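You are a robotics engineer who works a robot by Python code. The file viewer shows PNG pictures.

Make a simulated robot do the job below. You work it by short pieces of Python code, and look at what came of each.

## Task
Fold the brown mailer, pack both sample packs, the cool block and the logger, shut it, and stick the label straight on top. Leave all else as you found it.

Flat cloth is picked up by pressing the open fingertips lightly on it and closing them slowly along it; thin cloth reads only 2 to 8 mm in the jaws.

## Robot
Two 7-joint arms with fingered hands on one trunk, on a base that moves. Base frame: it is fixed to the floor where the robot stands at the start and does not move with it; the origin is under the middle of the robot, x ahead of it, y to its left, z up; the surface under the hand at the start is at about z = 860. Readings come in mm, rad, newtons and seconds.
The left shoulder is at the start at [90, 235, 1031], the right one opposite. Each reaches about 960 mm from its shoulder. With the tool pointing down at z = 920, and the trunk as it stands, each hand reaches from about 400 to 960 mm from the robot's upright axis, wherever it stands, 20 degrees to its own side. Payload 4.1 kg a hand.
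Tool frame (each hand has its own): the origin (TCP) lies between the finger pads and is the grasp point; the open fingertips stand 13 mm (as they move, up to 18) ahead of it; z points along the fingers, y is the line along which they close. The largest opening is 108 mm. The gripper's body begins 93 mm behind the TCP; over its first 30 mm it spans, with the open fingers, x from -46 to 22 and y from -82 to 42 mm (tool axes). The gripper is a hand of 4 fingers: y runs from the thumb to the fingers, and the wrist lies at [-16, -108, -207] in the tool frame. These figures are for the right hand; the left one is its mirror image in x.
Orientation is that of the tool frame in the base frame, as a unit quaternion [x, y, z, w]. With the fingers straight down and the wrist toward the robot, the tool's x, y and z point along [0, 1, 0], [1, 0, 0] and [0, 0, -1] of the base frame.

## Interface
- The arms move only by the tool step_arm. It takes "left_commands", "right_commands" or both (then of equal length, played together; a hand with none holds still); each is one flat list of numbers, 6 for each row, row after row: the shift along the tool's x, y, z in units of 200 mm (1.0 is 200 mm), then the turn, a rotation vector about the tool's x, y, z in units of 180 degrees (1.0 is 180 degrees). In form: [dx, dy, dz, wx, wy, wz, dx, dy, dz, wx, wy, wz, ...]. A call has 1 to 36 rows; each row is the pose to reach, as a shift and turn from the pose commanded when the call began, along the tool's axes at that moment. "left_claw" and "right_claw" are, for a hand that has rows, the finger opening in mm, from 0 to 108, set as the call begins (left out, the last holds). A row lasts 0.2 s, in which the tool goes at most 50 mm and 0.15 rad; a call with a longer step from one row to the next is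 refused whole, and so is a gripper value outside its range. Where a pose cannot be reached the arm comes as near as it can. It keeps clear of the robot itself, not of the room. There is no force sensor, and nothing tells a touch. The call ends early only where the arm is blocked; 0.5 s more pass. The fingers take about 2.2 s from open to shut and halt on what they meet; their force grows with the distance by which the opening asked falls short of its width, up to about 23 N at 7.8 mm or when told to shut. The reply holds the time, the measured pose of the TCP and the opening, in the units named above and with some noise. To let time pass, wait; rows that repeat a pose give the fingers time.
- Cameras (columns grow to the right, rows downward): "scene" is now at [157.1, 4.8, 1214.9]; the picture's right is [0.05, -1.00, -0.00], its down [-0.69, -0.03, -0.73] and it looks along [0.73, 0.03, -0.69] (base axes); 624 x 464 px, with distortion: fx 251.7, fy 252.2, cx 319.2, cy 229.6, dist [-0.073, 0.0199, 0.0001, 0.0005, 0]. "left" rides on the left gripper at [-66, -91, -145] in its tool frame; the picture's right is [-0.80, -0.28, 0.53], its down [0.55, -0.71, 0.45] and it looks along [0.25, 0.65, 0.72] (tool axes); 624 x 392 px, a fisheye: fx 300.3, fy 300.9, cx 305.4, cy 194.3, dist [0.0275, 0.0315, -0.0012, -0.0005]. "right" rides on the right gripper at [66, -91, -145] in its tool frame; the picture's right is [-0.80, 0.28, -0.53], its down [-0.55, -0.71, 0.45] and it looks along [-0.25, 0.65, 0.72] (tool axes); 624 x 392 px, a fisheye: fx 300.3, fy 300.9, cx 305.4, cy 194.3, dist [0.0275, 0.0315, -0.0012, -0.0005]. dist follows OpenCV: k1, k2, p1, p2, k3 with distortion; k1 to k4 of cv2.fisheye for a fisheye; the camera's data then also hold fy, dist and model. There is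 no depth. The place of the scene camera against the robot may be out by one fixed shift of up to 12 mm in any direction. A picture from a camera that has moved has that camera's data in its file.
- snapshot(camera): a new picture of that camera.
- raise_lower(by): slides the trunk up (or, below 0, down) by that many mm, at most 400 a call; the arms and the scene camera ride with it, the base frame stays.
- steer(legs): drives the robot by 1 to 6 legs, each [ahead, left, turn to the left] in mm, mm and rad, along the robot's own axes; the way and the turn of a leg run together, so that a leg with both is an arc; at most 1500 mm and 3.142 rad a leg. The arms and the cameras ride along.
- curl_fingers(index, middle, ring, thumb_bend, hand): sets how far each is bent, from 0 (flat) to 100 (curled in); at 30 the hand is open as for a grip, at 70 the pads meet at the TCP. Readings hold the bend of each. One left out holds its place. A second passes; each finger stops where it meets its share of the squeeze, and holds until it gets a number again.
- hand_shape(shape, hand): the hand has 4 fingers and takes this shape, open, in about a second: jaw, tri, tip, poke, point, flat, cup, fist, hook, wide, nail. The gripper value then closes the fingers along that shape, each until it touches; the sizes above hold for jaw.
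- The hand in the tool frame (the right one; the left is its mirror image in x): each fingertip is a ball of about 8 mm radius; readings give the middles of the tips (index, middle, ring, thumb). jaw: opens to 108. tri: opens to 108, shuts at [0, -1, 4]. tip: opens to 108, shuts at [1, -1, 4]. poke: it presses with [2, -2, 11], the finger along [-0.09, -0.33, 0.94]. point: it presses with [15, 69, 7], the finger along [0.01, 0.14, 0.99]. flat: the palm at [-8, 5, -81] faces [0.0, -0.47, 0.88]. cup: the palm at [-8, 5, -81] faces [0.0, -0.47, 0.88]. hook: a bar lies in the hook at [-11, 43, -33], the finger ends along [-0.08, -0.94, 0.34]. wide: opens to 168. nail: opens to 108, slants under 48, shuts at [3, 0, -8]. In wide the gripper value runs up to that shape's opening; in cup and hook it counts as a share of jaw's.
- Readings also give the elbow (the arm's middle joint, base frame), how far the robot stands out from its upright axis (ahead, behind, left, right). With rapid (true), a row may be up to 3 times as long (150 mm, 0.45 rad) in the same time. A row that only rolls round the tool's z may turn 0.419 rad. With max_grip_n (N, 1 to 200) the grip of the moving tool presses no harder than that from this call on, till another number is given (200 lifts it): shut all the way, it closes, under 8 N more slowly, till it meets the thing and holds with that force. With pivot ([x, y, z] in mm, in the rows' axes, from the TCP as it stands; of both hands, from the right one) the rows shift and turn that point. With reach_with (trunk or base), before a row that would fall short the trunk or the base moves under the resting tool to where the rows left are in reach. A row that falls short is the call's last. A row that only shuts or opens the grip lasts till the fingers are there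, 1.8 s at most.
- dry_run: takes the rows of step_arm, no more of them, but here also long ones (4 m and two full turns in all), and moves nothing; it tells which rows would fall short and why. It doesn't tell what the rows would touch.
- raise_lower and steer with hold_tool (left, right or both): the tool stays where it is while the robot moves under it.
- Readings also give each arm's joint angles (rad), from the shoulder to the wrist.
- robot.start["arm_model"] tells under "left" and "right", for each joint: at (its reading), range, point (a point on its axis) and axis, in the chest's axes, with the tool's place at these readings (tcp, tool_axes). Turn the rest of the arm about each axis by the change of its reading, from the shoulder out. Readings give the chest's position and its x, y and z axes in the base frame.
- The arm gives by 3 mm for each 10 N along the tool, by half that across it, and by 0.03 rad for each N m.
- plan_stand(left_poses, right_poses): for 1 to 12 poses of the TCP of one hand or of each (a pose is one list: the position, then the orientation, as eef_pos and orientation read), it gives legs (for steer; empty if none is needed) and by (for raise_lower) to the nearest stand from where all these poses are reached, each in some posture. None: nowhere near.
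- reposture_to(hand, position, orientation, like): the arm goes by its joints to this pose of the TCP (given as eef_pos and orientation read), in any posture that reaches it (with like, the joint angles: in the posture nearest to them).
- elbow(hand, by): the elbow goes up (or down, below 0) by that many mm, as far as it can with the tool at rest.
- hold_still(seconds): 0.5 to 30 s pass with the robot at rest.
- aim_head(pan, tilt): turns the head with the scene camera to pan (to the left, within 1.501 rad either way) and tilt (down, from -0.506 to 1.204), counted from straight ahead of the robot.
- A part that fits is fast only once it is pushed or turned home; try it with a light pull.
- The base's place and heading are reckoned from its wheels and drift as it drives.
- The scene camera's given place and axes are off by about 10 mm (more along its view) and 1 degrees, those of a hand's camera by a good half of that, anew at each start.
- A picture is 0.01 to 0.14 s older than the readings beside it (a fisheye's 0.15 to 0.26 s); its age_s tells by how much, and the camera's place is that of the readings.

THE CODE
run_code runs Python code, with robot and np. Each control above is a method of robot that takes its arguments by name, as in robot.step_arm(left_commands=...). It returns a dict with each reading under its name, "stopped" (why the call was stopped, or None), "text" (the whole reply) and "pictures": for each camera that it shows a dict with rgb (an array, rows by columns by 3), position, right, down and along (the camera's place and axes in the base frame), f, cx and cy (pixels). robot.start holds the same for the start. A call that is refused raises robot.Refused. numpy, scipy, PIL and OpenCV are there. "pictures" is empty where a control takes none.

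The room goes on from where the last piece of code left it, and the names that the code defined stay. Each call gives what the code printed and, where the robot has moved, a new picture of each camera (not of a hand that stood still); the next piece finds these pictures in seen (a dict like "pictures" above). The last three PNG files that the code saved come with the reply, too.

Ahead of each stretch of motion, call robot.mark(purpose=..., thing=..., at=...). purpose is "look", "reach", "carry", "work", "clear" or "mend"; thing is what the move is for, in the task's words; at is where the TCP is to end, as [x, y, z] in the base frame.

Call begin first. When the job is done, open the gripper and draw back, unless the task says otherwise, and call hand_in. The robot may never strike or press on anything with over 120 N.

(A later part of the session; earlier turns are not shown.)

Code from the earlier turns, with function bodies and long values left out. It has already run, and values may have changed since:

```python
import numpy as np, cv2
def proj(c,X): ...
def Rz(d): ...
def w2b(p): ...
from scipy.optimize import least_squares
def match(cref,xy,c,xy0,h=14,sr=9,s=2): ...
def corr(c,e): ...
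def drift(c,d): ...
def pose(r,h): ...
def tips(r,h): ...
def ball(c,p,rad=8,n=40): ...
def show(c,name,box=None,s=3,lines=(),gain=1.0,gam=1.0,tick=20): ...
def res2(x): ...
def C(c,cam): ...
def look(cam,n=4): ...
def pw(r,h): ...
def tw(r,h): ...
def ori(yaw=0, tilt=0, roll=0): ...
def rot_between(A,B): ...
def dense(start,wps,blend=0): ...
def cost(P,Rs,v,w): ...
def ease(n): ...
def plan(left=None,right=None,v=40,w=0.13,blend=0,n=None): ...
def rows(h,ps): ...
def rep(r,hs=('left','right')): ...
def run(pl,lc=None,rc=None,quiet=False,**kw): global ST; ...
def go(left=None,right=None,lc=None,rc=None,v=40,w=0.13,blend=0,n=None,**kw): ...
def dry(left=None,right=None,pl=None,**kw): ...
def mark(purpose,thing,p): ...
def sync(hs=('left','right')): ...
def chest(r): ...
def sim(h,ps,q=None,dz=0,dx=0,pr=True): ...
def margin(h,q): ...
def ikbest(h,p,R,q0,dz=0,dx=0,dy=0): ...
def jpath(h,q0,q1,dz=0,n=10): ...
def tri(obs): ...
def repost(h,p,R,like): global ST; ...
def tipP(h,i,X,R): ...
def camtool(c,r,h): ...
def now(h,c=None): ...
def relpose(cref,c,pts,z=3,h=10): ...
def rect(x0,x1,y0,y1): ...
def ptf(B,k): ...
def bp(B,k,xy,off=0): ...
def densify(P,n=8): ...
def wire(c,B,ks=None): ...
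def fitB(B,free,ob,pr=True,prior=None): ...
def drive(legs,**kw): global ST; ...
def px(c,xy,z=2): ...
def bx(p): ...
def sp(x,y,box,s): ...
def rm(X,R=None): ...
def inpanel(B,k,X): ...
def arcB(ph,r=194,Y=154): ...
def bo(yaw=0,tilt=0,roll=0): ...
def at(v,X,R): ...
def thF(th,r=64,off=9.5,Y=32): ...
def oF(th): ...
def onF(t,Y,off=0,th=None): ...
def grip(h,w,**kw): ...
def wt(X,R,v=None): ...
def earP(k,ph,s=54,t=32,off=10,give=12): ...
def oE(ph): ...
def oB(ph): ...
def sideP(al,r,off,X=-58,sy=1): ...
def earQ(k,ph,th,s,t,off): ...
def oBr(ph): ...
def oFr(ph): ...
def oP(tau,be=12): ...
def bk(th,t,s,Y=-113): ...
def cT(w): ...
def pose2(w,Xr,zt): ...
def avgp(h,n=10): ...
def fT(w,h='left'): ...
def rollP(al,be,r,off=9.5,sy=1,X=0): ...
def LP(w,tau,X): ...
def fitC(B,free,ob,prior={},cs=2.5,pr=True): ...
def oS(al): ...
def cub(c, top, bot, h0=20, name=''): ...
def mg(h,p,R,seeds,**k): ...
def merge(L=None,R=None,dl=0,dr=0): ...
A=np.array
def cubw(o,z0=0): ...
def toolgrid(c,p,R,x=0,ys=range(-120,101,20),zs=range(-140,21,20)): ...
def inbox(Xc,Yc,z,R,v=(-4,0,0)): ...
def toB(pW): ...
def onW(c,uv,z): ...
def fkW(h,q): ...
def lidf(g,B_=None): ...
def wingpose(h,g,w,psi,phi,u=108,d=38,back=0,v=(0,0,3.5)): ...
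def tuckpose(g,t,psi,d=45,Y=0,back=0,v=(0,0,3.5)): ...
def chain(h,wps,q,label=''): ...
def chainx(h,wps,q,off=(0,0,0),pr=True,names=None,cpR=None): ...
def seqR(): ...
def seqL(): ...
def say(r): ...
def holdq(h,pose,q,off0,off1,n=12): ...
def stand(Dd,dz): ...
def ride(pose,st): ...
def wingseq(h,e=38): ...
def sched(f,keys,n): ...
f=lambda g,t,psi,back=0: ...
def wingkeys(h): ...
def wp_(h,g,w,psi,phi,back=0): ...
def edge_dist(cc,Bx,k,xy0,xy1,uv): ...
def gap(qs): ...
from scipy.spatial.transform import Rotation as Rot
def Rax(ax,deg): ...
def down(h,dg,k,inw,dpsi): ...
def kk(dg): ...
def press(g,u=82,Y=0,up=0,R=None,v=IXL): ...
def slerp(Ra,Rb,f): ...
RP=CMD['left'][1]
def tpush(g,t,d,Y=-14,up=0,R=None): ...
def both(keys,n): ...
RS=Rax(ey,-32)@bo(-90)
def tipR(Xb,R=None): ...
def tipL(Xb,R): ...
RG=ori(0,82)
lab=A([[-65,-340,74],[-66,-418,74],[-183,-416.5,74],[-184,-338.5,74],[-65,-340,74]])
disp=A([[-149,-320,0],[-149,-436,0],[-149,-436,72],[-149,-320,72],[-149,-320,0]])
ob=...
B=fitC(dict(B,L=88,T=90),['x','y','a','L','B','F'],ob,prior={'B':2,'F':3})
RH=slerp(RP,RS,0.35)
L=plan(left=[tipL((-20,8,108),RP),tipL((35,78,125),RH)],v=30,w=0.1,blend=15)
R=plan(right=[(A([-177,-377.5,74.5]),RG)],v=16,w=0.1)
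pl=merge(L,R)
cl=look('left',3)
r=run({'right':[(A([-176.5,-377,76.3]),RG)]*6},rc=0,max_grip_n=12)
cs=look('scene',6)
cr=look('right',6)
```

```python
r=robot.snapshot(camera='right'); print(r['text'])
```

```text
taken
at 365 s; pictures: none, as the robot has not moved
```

```python
r=robot.hold_still(seconds=0.5); ST=r; rep(r,['right']); print(r['text'][:900])
cr=look('right',6)
show(cr,'r.png',(200,140,420,340),5,gam=0.5,lines=[proj(cr,w2b(lab))])
```

```text
right tcp [-175.4 -378.4   77.4] err [ 1.1 -1.4  1.1] [ 0.4  0.  -0.1] w 0.0 q [ 0.46  0.89 -1.16  1.3  -1.62 -1.28  2.72] elb [-613. -558.  195.]
   tips [[-170.3, -370.2, 82.3], [-170.5, -387.5, 82.7], [-173.3, -407.4, 82.6], [-173.9, -377.2, 66.6]]
time: 365.3
left_eef_pos: [560.0, 380.4, 992.4]
left_orientation: [0.977, 0.127, 0.174, -0.015]
left_gripper_width: 35.8
left_shape: jaw
left_bend: [57.0, 56.0, 57.0, 56.0]
left_fingertips: [[-7.3, 25.5, 5.1], [10.6, 26.2, 4.2], [27.4, 26.4, -0.1], [1.6, -26.3, 3.5]]
left_joint angles: [1.213, 0.641, -1.143, 0.775, -1.157, 0.902, 1.667]
left_elbow: [156.9, 561.8, 1212.2]
right_eef_pos: [475.7, -76.5, 937.4]
right_orientation: [0.485, 0.578, 0.505, 0.418]
right_gripper_width: 0.0
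right_shape: jaw
right_bend: [70.0, 70.0, 71.0, 69.0]
right_fingertips: [[8.2, 5.5, 4.4], [-9.1, 6.0, 4.1], [-29.0, 5.6, 1.4], [1.1, -10.5, 3.0]]
right_joint angles: [0.456, 0.887, -1.157, 1.3, -1.623, -1.281, 2.717]
right_elbow: [78.0, -332.8, 1054.6]
trunk travel left (down, up): [-786.0, 154.0]
robot x, y, heading: [-234.9, 135.0, 0.147]
stands out: [858.0, 289.0, 435.0, 579.0]
chest position: [-226.4, 137.5,
at 365 s; pictures: scene, right, r.png
```

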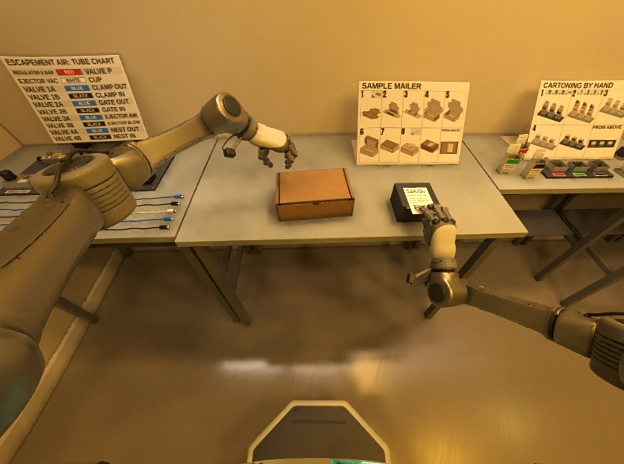

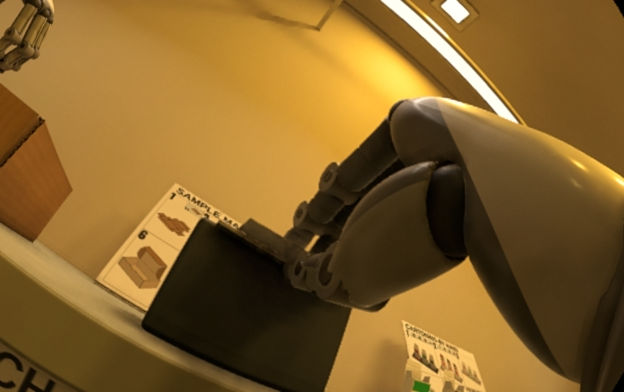

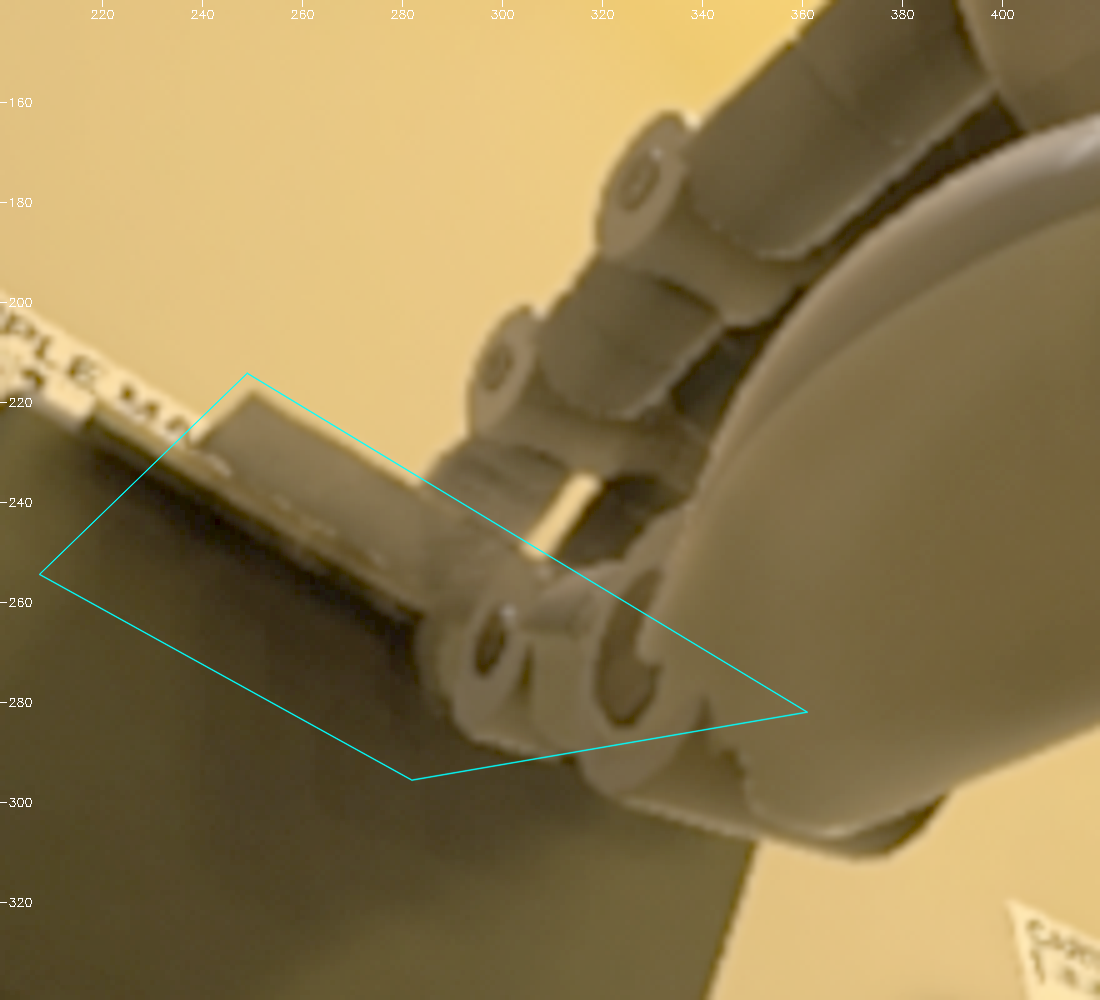

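```python
mark('carry','label',A([-180,-377,112]))
r=run(plan(right=[(A([-177,-377,90.]),RG),(A([-180,-377,112.]),RG)],v=9,w=0.1,blend=5)); say(r)
cs=look('scene',6); cr=look('right',6); cl=look('left',4)
show(cs,'s.png',(380,160,470,250),11,gam=0.8)
show(cr,'r.png',(140,140,420,392),4,gam=0.5)
show(cl,'l.png',(240,0,400,90),6,gam=0.8)
```

```text
t 366.8 rows 5
right tcp [-178.9 -377.3  112.3] err [ 1.1 -0.3  0.3] [ 0.4  0.1 -0.2] w 0.0 q [ 0.46  0.95 -1.15  1.43 -1.57 -1.26  2.65] elb [-618. -572.  212.]
   tips [[-174.0, -369.0, 117.2], [-174.9, -388.1, 116.1], [-178.8, -405.1, 114.1], [-177.7, -376.0, 104.9]]
at 367 s; pictures: scene, right, s.png, r.png, l.png
```

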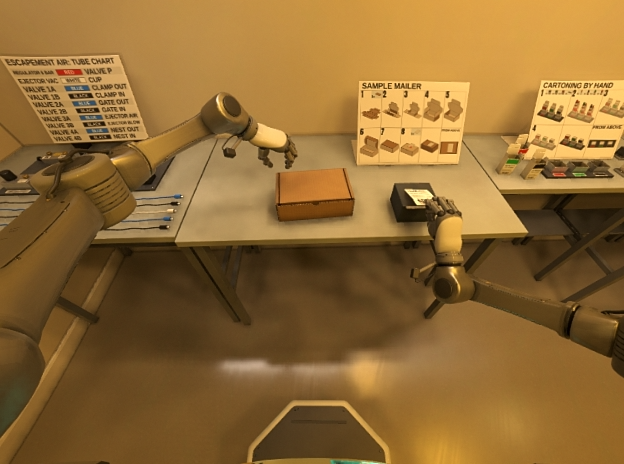

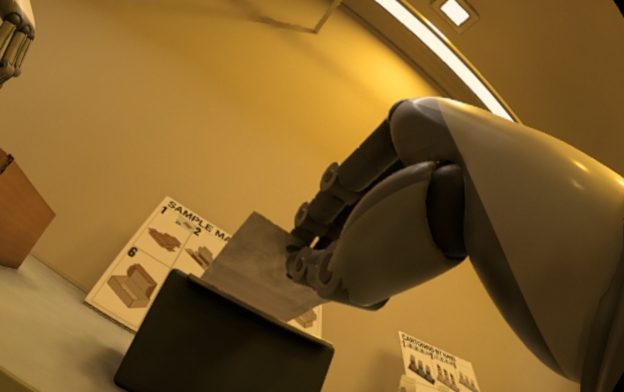

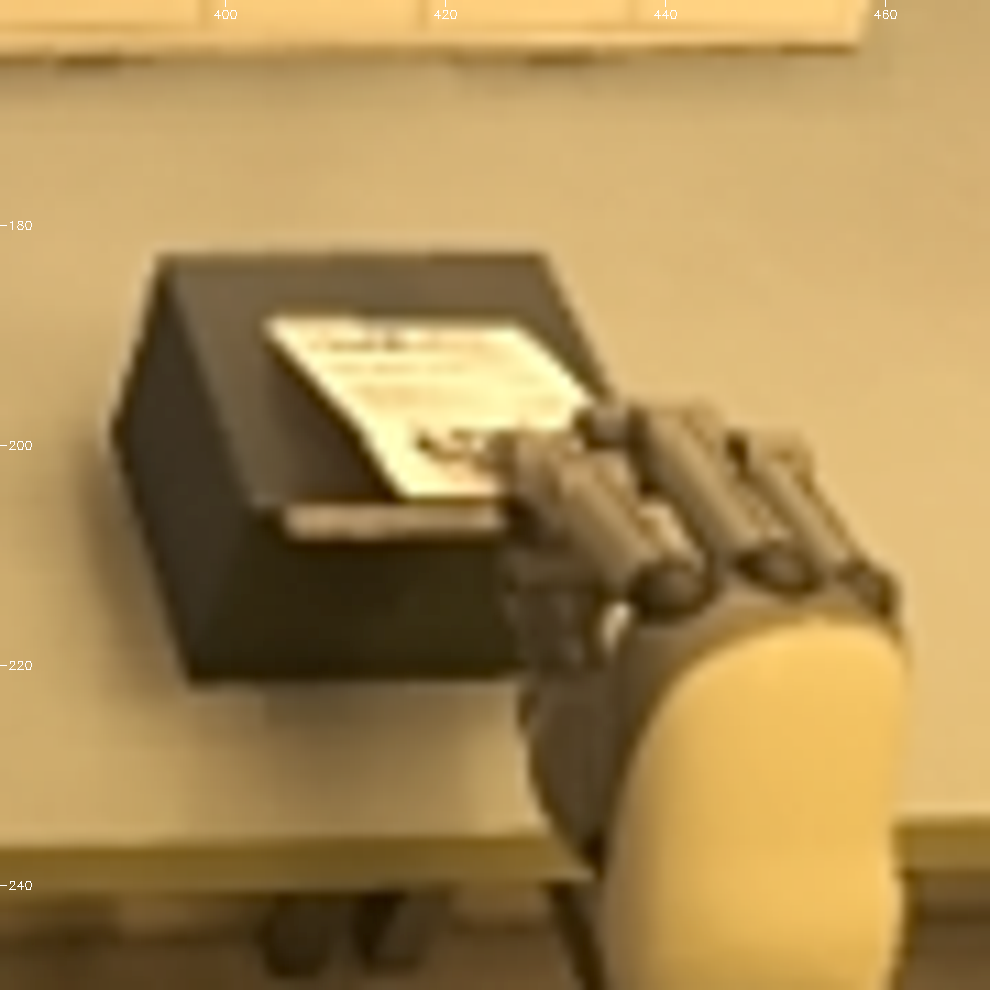

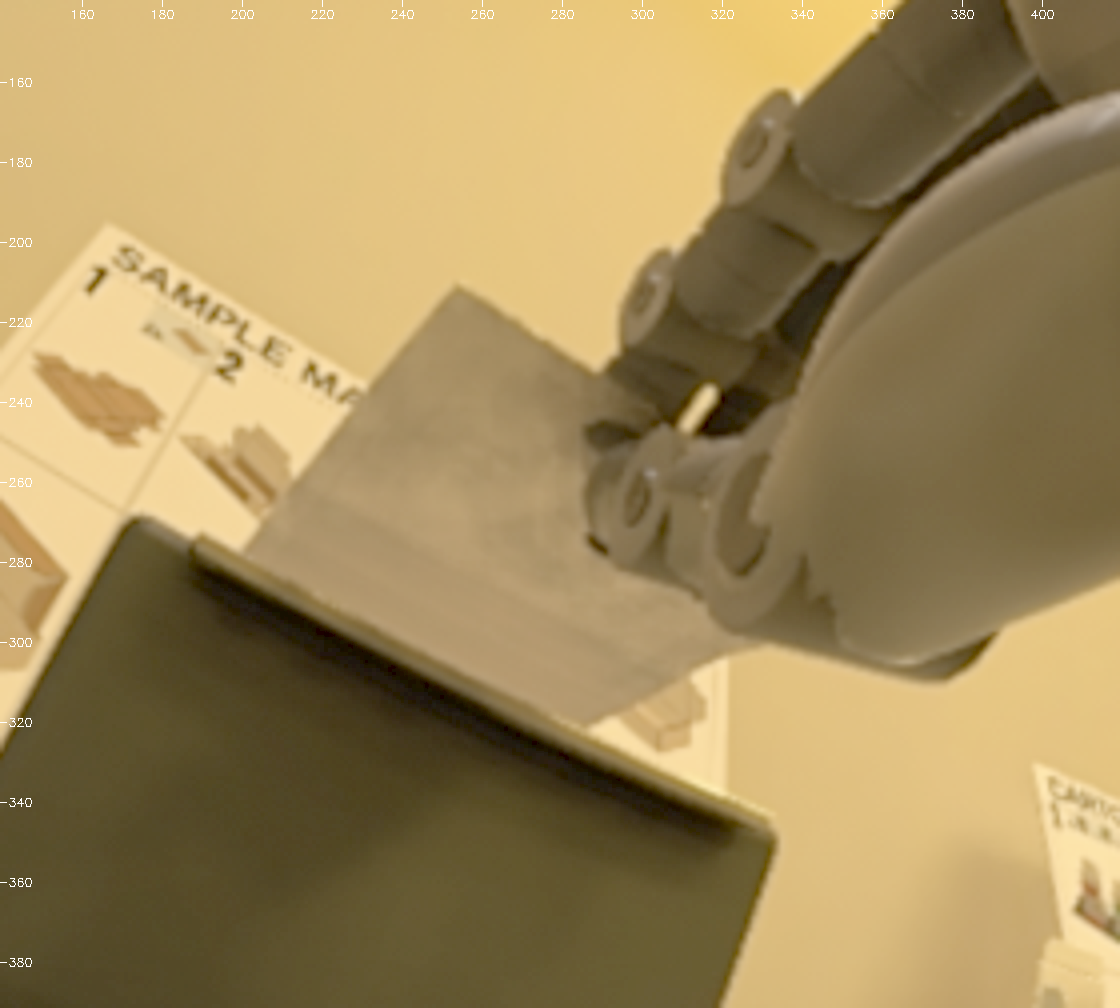

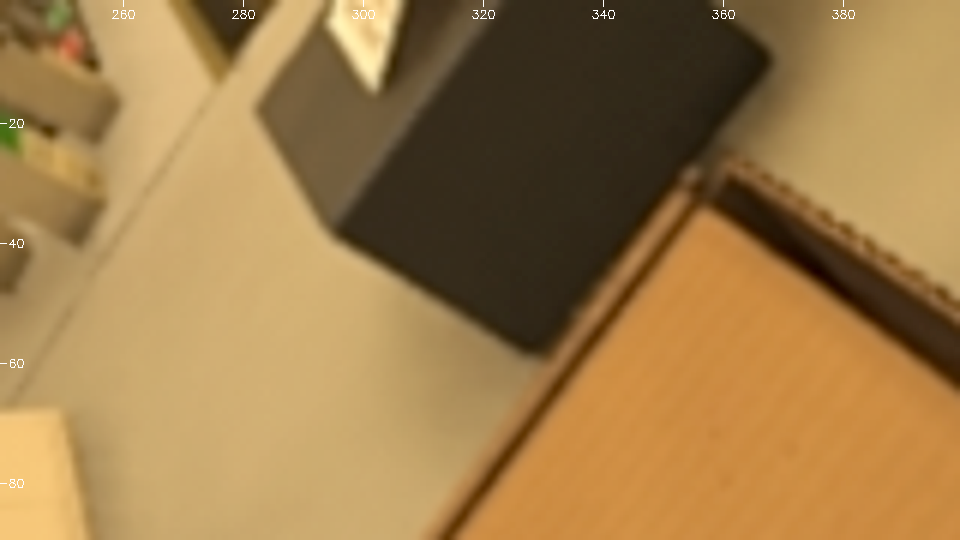

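```python
RG2=ori(B['a'],82)
mark('carry','label',A([-165,-245,178]))
r=run(plan(right=[(A([-182,-375,172.]),RG),(A([-165,-245,178.]),RG2)],v=28,w=0.1,blend=30)); say(r)
cs=look('scene',6); cr=look('right',6); cl=look('left',4)
show(cs,'s.png',(320,140,440,240),9,gam=0.8)
show(cr,'r.png',(140,140,420,392),4,gam=0.5)
show(cl,'l.png',(240,0,560,200),4,gam=0.8)
```

```text
t 369.2 rows 9
right tcp [-164.1 -245.7  179.2] err [ 0.9 -0.7  1.2] [ 0.5  0.1 -0.3] w 0.0 q [ 0.56  0.82 -1.14  1.61 -1.48 -1.18  2.33] elb [-576. -529.  201.]
   tips [[-159.9, -237.1, 184.1], [-159.5, -256.2, 183.0], [-162.2, -273.4, 181.0], [-163.1, -244.3, 171.8]]
at 369 s; pictures: scene, right, s.png, r.png, l.png
```

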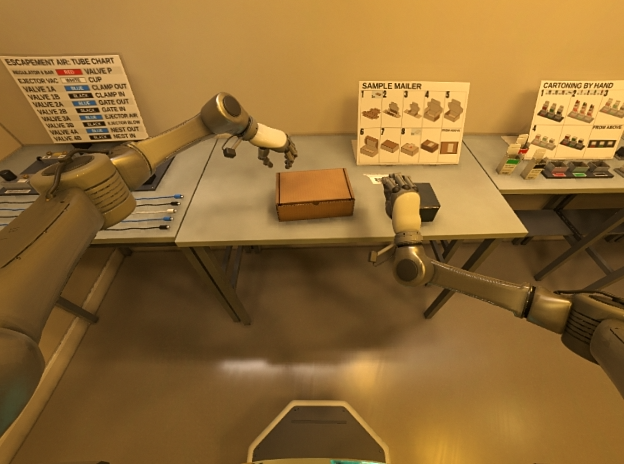

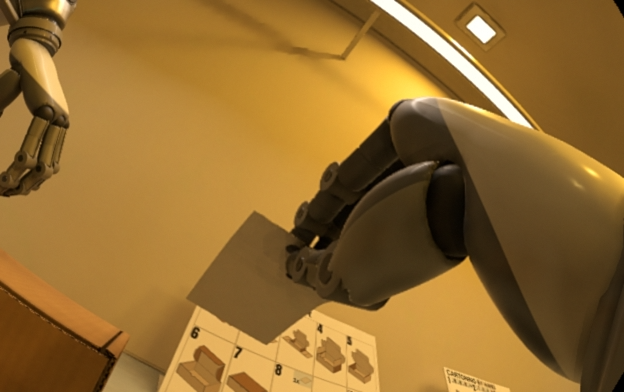

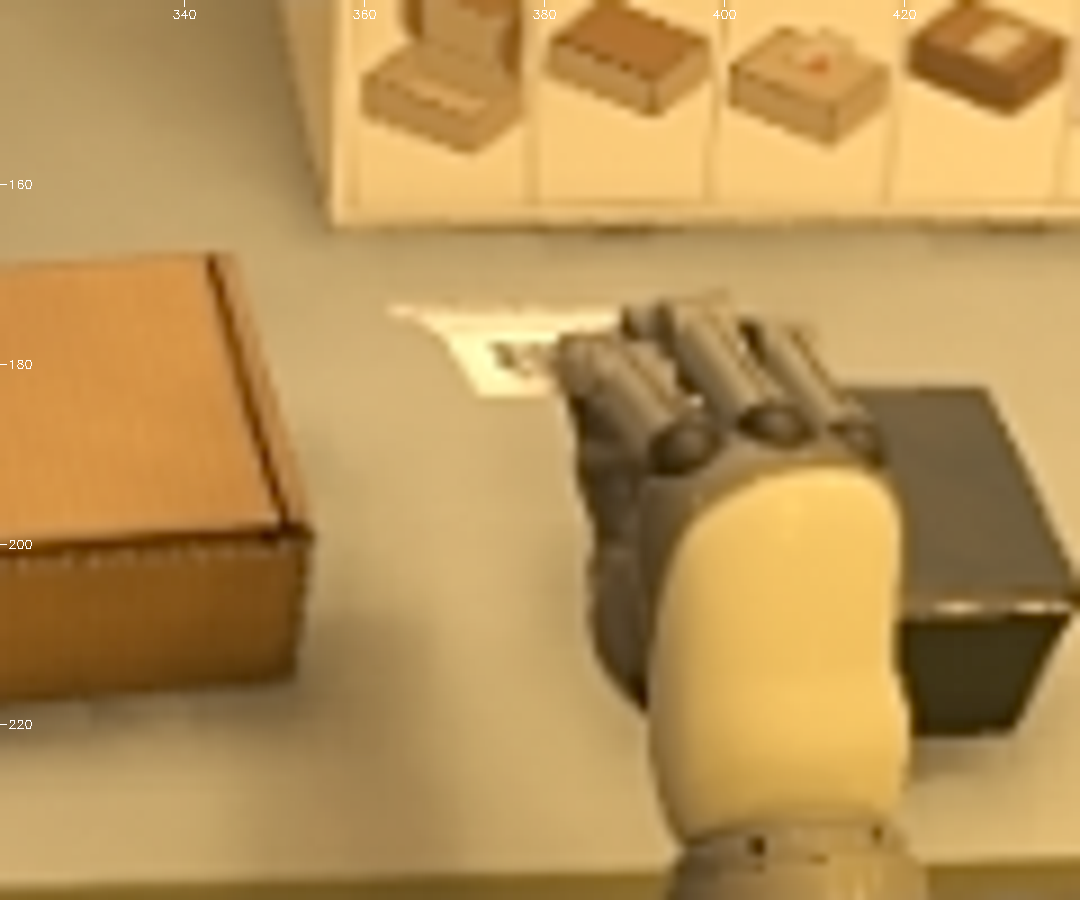

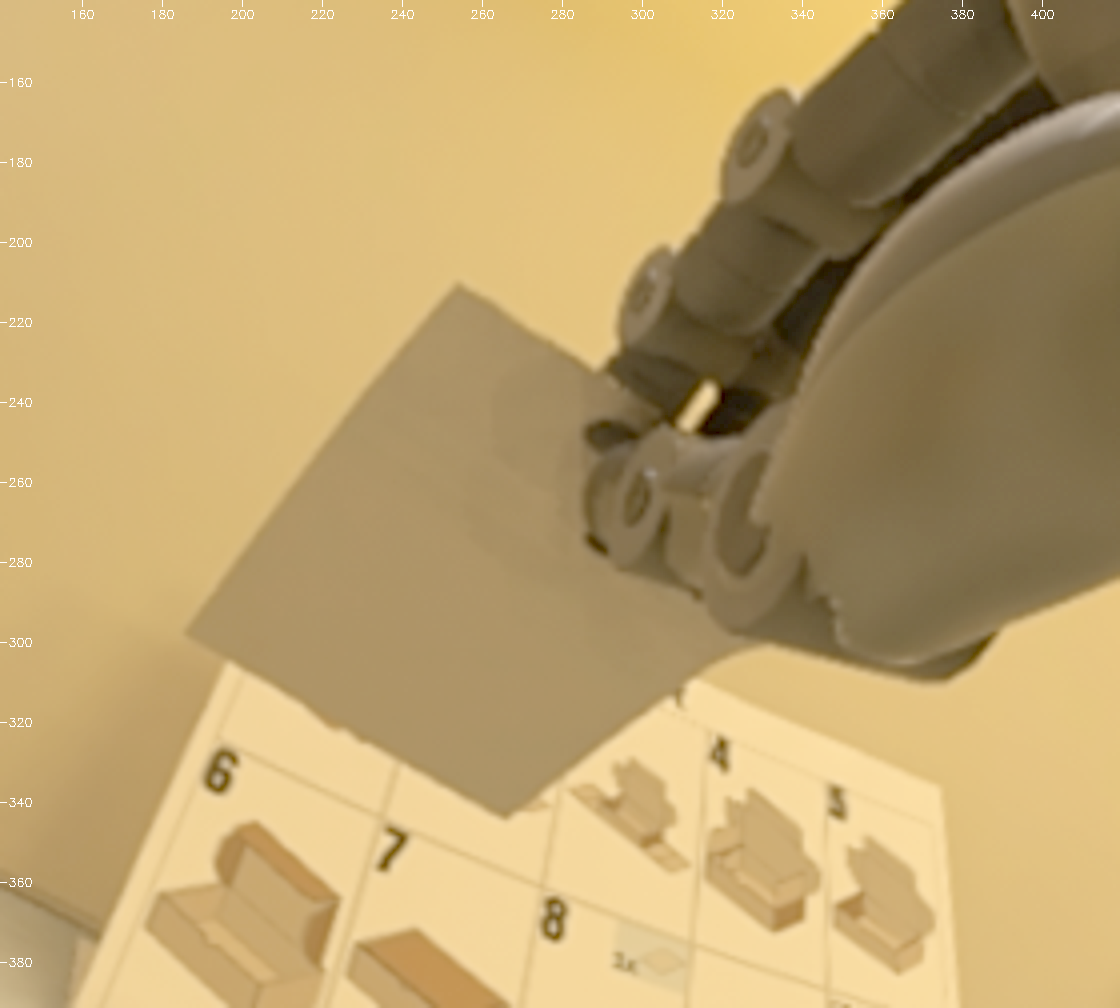

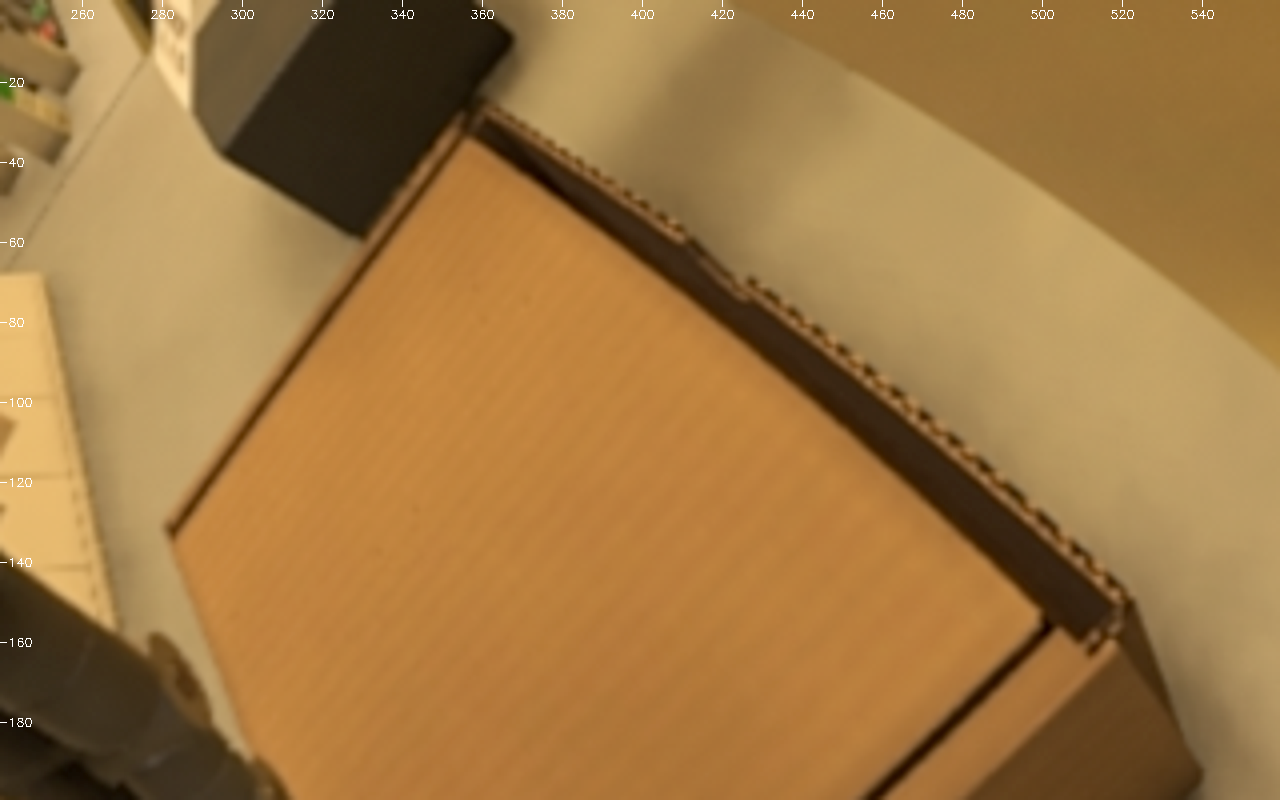

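```python
def triW(obs,x0):
    s=least_squares(lambda x:np.concatenate([proj(c,w2b(x))[0]-uv for c,uv in obs]),x0); return s.x,s.fun.round(1)
pT,RTool=pw(ST,'right')
for nm,obs in [('NL',[(cr,(254,210.5)),(cs,(372.5,183.3))]),('FL',[(cr,(185.5,298)),(cs,(362.3,173.5))]),('FL3',[(cr,(185.5,298)),(cs,(362.3,173.5)),(cl,(287.5,27))]),('FL rl',[(cr,(185.5,298)),(cl,(287.5,27))]),('FR',[(cr,(266,344.3)),(cl,(278,14))])]:
    x,res=triW(obs,pT+[50,0,-20]); print(nm,x.round(1),'rel box axes',(Rz(-B['a'])@(x-pT)).round(1),'tool',(RTool.T@(x-pT)).round(1),res)
# strip model fitted to the outline in the hand camera
def strip(v,s,w):
    dx,s0,psi,phi,k,roll,dy=v
    ss=np.linspace(0,117,60); u=np.clip((ss-20)/97,0,1); ang=np.radians(phi+k*(1-(1-u)**3))
    zz=np.r_[0,np.cumsum(np.cos(ang[1:])*np.diff(ss))]; yy=np.r_[0,np.cumsum(-np.sin(ang[1:])*np.diff(ss))]
    z=np.interp(s,ss,zz)-np.interp(s0,ss,zz); y=np.interp(s,ss,yy)-np.interp(s0,ss,yy)
    P=np.stack([np.asarray(w,float)+dx+0*z,y,z],-1)
    Rm_=Rot.from_euler('yz',[psi,roll],degrees=True).as_matrix()
    return P@Rm_.T+[0,dy,3.5]
def toW(P,p=None,R=None):
    p=pT if p is None else p; R=RTool if R is None else R
    return P@R.T+p
edgeL=[(240,226),(228,240),(215,257),(200,278)]; edgeN=[(270,220),(287,231)]; edgeF=[(206,311),(240,331)]; edgeR=[(282,331),(300,317),(312,308.5),(322,303)]
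def dcurve(c,P,pts):
    q=proj(c,w2b(toW(P))); out=[]
    for p in pts:
        d=np.linalg.norm(q-p,axis=1); i=min(max(d.argmin(),1),len(q)-1); t=q[i]-q[i-1]; t/=np.linalg.norm(t); out.append(np.cross(t,A(p)-q[i]))
    return out
S=np.linspace(0,117,60); Wd=np.linspace(-39,39,40)
def res(v):
    o=[]
    for c,s,w,uv,wt in [(cr,0,39,(254,210.5),1),(cr,117,39,(185.5,298),1),(cr,117,-39,(266,344.3),1),(cs,0,39,(372.5,183.3),1),(cs,117,39,(362.3,173.5),1),(cl,117,39,(287.5,27),0.5),(cl,117,-39,(278,14),0.5)]:
        o+=list((proj(c,w2b(toW(strip(v,A([s]),w))))[0]-uv)*wt)
    o+=dcurve(cr,strip(v,S,39),edgeL)+dcurve(cr,strip(v,0*Wd,Wd),edgeN)+dcurve(cr,strip(v,0*Wd+117,Wd),edgeF)+dcurve(cr,strip(v,S,-39),edgeR)
    o+=[(v[6]+1.5)/2]
    return A(o)
sol=least_squares(res,[0,12,0,5,25,0,-1.5],loss='soft_l1'); vL=sol.x; print(vL.round(1),sol.fun.round(1))
out=np.vstack([strip(vL,S,39),strip(vL,S[::-1],-39),strip(vL,A([0]),39)])
show(cr,'r.png',(140,140,420,392),4,gam=0.5,lines=[proj(cr,w2b(toW(out)))])
for s in (0,20,40,60,80,100,117): print(s,[(Rz(-B['a'])@(toW(strip(vL,A([s]),w))[0]-pT)).round(1) for w in (39,-39)])
```

```text
NL [-170.7 -206.6  180.8] rel box axes [-3.8 39.5  1.6] tool [39.5  0.7 -4.1] [-0.  -0.   0.1 -0. ]
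FL [ -66.4 -199.   131.5] rel box axes [100.8  39.8 -47.7] tool [ 39.9 -33.4 106.3] [ 0.2  0.  -0.8  0.1]
FL3 [ -71.7 -199.1  131.9] rel box axes [ 95.6  40.  -47.3] tool [ 40.1 -33.7 101.1] [ 1.  -0.8 -0.5  1.1  0.9  1.1]
FL rl [ -72.  -199.   131.8] rel box axes [ 95.3  40.1 -47.4] tool [ 40.2 -33.9 100.8] [ 0.8 -0.7  1.1  1. ]
FR [ -67.7 -275.4  126.9] rel box axes [ 94.1 -36.4 -52.3] tool [-36.4 -38.2 100.7] [ 0.7 -0.7  1.1  1.1]
[ 0.8  9.9 -0.7  3.1 22.2  3.2 -2.5] [ 0.4 -1.1 -0.3  0.   0.2  0.1  0.2  0.5 -0.9  0.6 -0.1  2.   0.1  1.5 -0.1  0.3  0.2 -0.2  0.1  0.6 -0.1 -0.6  0.6  0.4  0.  -1.2 -0.5]
0 [array([-5.6, 39.9,  1.4]), array([ -7.6, -37.9,  -3.4])]
20 [array([14. , 39.6, -2.5]), array([ 12. , -38.2,  -7.3])]
40 [array([33. , 39.5, -8.6]), array([ 31.1, -38.3, -13.4])]
60 [array([ 50.9,  39.6, -17.5]), array([ 49. , -38.2, -22.3])]
80 [array([ 68.1,  39.8, -27.8]), array([ 66.1, -38. , -32.6])]
100 [array([ 84.8,  40.1, -38.7]), array([ 82.9, -37.8, -43.5])]
117 [array([ 99. ,  40.3, -48. ]), array([ 97.1, -37.5, -52.9])]
at 369 s; pictures: r.png
```

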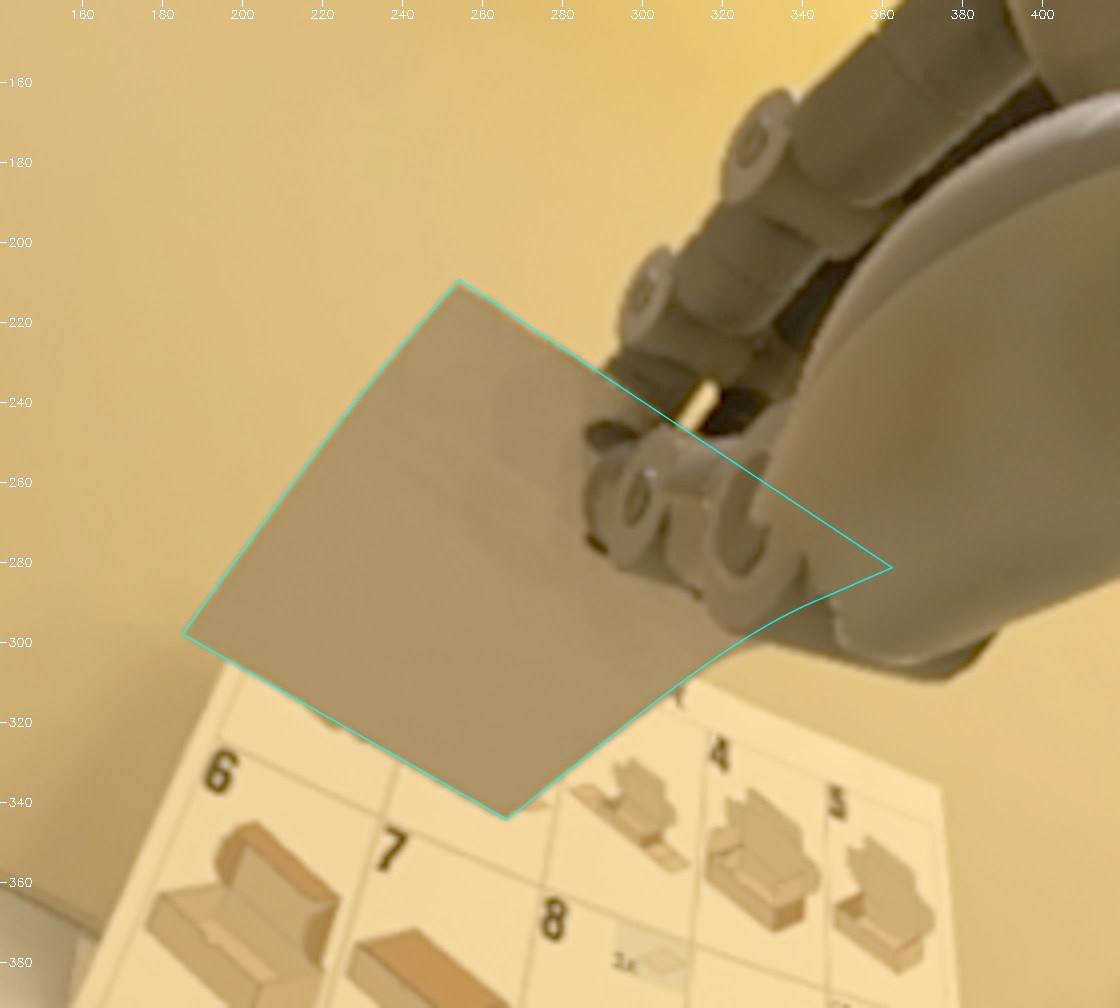

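```python
show(cl,'l.png',(270,10,550,320),4,gam=0.8,tick=10,lines=wire(cl,B,['L']))
show(cs,'s.png',(400,130,465,168),16,gam=1.0,tick=10)
show(cs,'s2.png',(268,160,362,228),11,gam=0.7,tick=10,lines=wire(cs,B,['L']))
```

```text
at 369 s; pictures: l.png, s.png, s2.png
```

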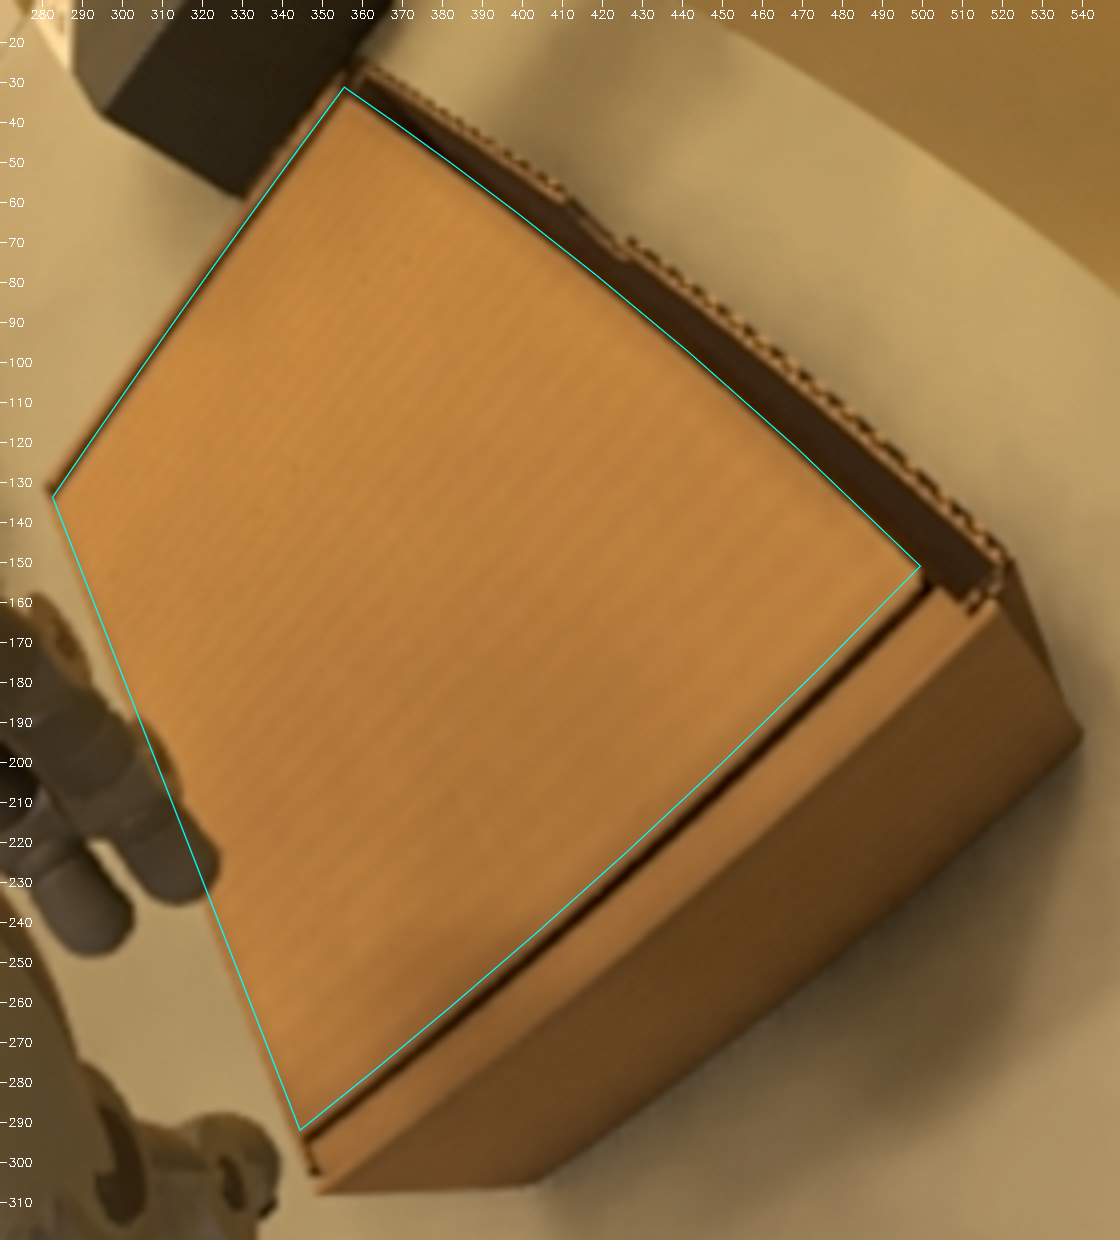

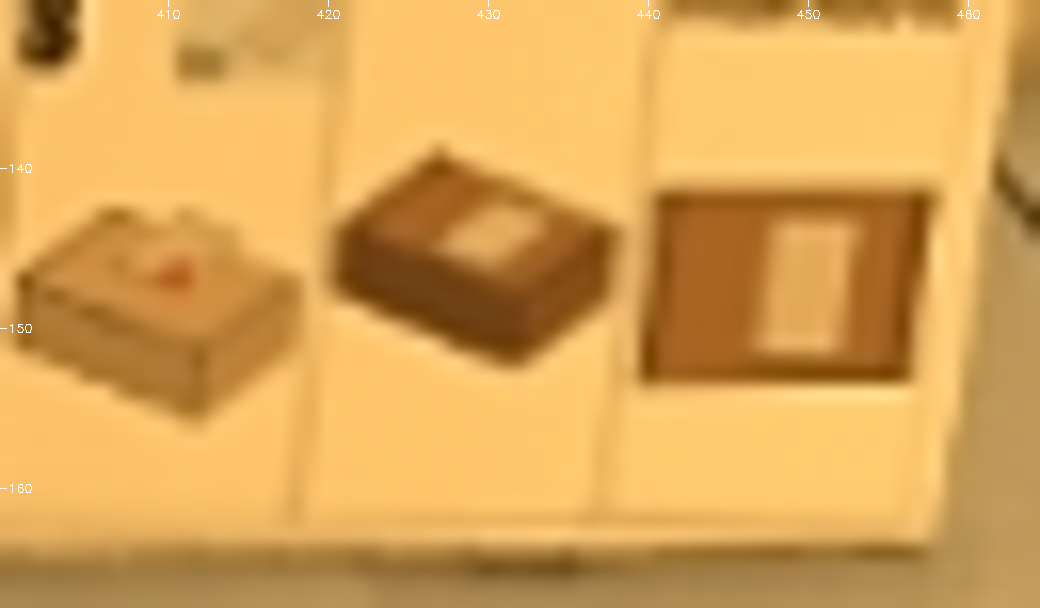

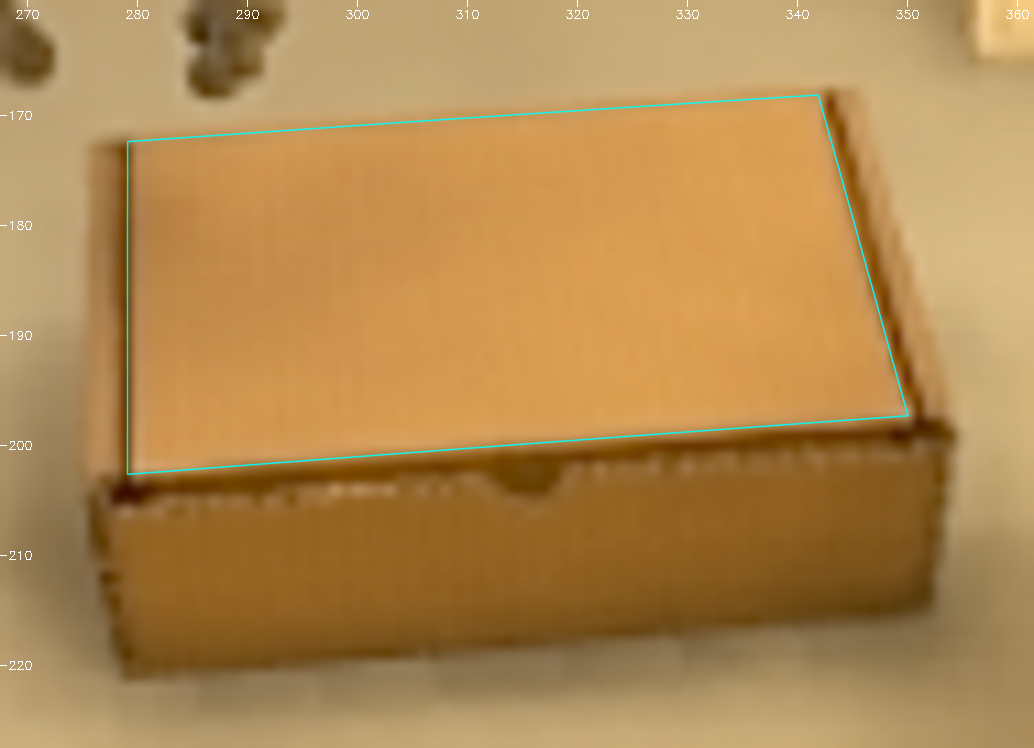

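```python
RmL=Rot.from_euler('yz',[vL[2],vL[5]],degrees=True).as_matrix()
def RLab(tilt,yaw=0): return bo(yaw,tilt)@RmL.T
YL=-15
Rl=RLab(78)
far=strip(vL,A([117,117.]),A([39,-39.]))@Rl.T@Rz(B['a'])
near=strip(vL,A([0,0.]),A([39,-39.]))@Rl.T@Rz(B['a'])
print(far.round(1),near.round(1),np.ravel(toB(bp(B,'L',(154,0)))),np.ravel(toB(bp(B,'L',(303,0)))))
pTouch=A([55.5,YL,80.5])-far.mean(0)-[0.5,0,1]
bias=A([-1,0.7,-1.2])
print(pTouch)
pl=plan(right=[(bx(pTouch+[-12,-60,32])+bias,Rl),(bx(pTouch+[0,0,11])+bias,Rl)],v=30,w=0.1,blend=40)
mark('carry','label',pl['right'][-1][0])
r=run(pl); say(r)
cs=look('scene',6); cr=look('right',6); cl=look('left',4)
pT,RTool=pw(ST,'right')
tgt=A([bx(p) for p in [(55.5,YL+39,81),(55.5,YL-39,81),(-61.5,YL-39,82),(-61.5,YL+39,82),(55.5,YL+39,81)]])
show(cs,'s.png',(268,150,362,228),11,gam=0.8,lines=[proj(cs,w2b(toW(out))),(proj(cs,w2b(tgt)),(255,0,0))])
show(cr,'r.png',(60,140,420,392),3.4,gam=0.6,lines=[proj(cr,w2b(toW(out))),(proj(cr,w2b(tgt)),(255,0,0))]+wire(cr,B,['L']))
show(cl,'l.png',(260,0,560,260),4,gam=0.8,lines=[proj(cl,w2b(toW(out))),(proj(cl,w2b(tgt)),(255,0,0))])
```

```text
[[ 94.4  39.7 -57.1]
 [ 94.4 -38.3 -57.1]] [[ -6.7  39.7  -0.6]
 [ -6.7 -38.3  -0.6]] [71.88 -0.   78.63] [-77.1    0.    80.94]
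[-39.37 -15.73 136.56]
t 372.3 rows 9
right tcp [-85.  -69.5 148.2] err [-0.4 -0.7  1.8] [ 0.5 -0.4 -0.3] w 0.0 q [ 0.74  0.39 -1.18  1.21 -1.44 -1.09  2.21] elb [-493. -378.  162.]
   tips [[-80.6, -60.5, 152.4], [-79.8, -79.6, 152.3], [-83.2, -97.2, 148.9], [-84.3, -68.4, 140.7]]
at 372 s; pictures: scene, right, s.png, r.png, l.png
```

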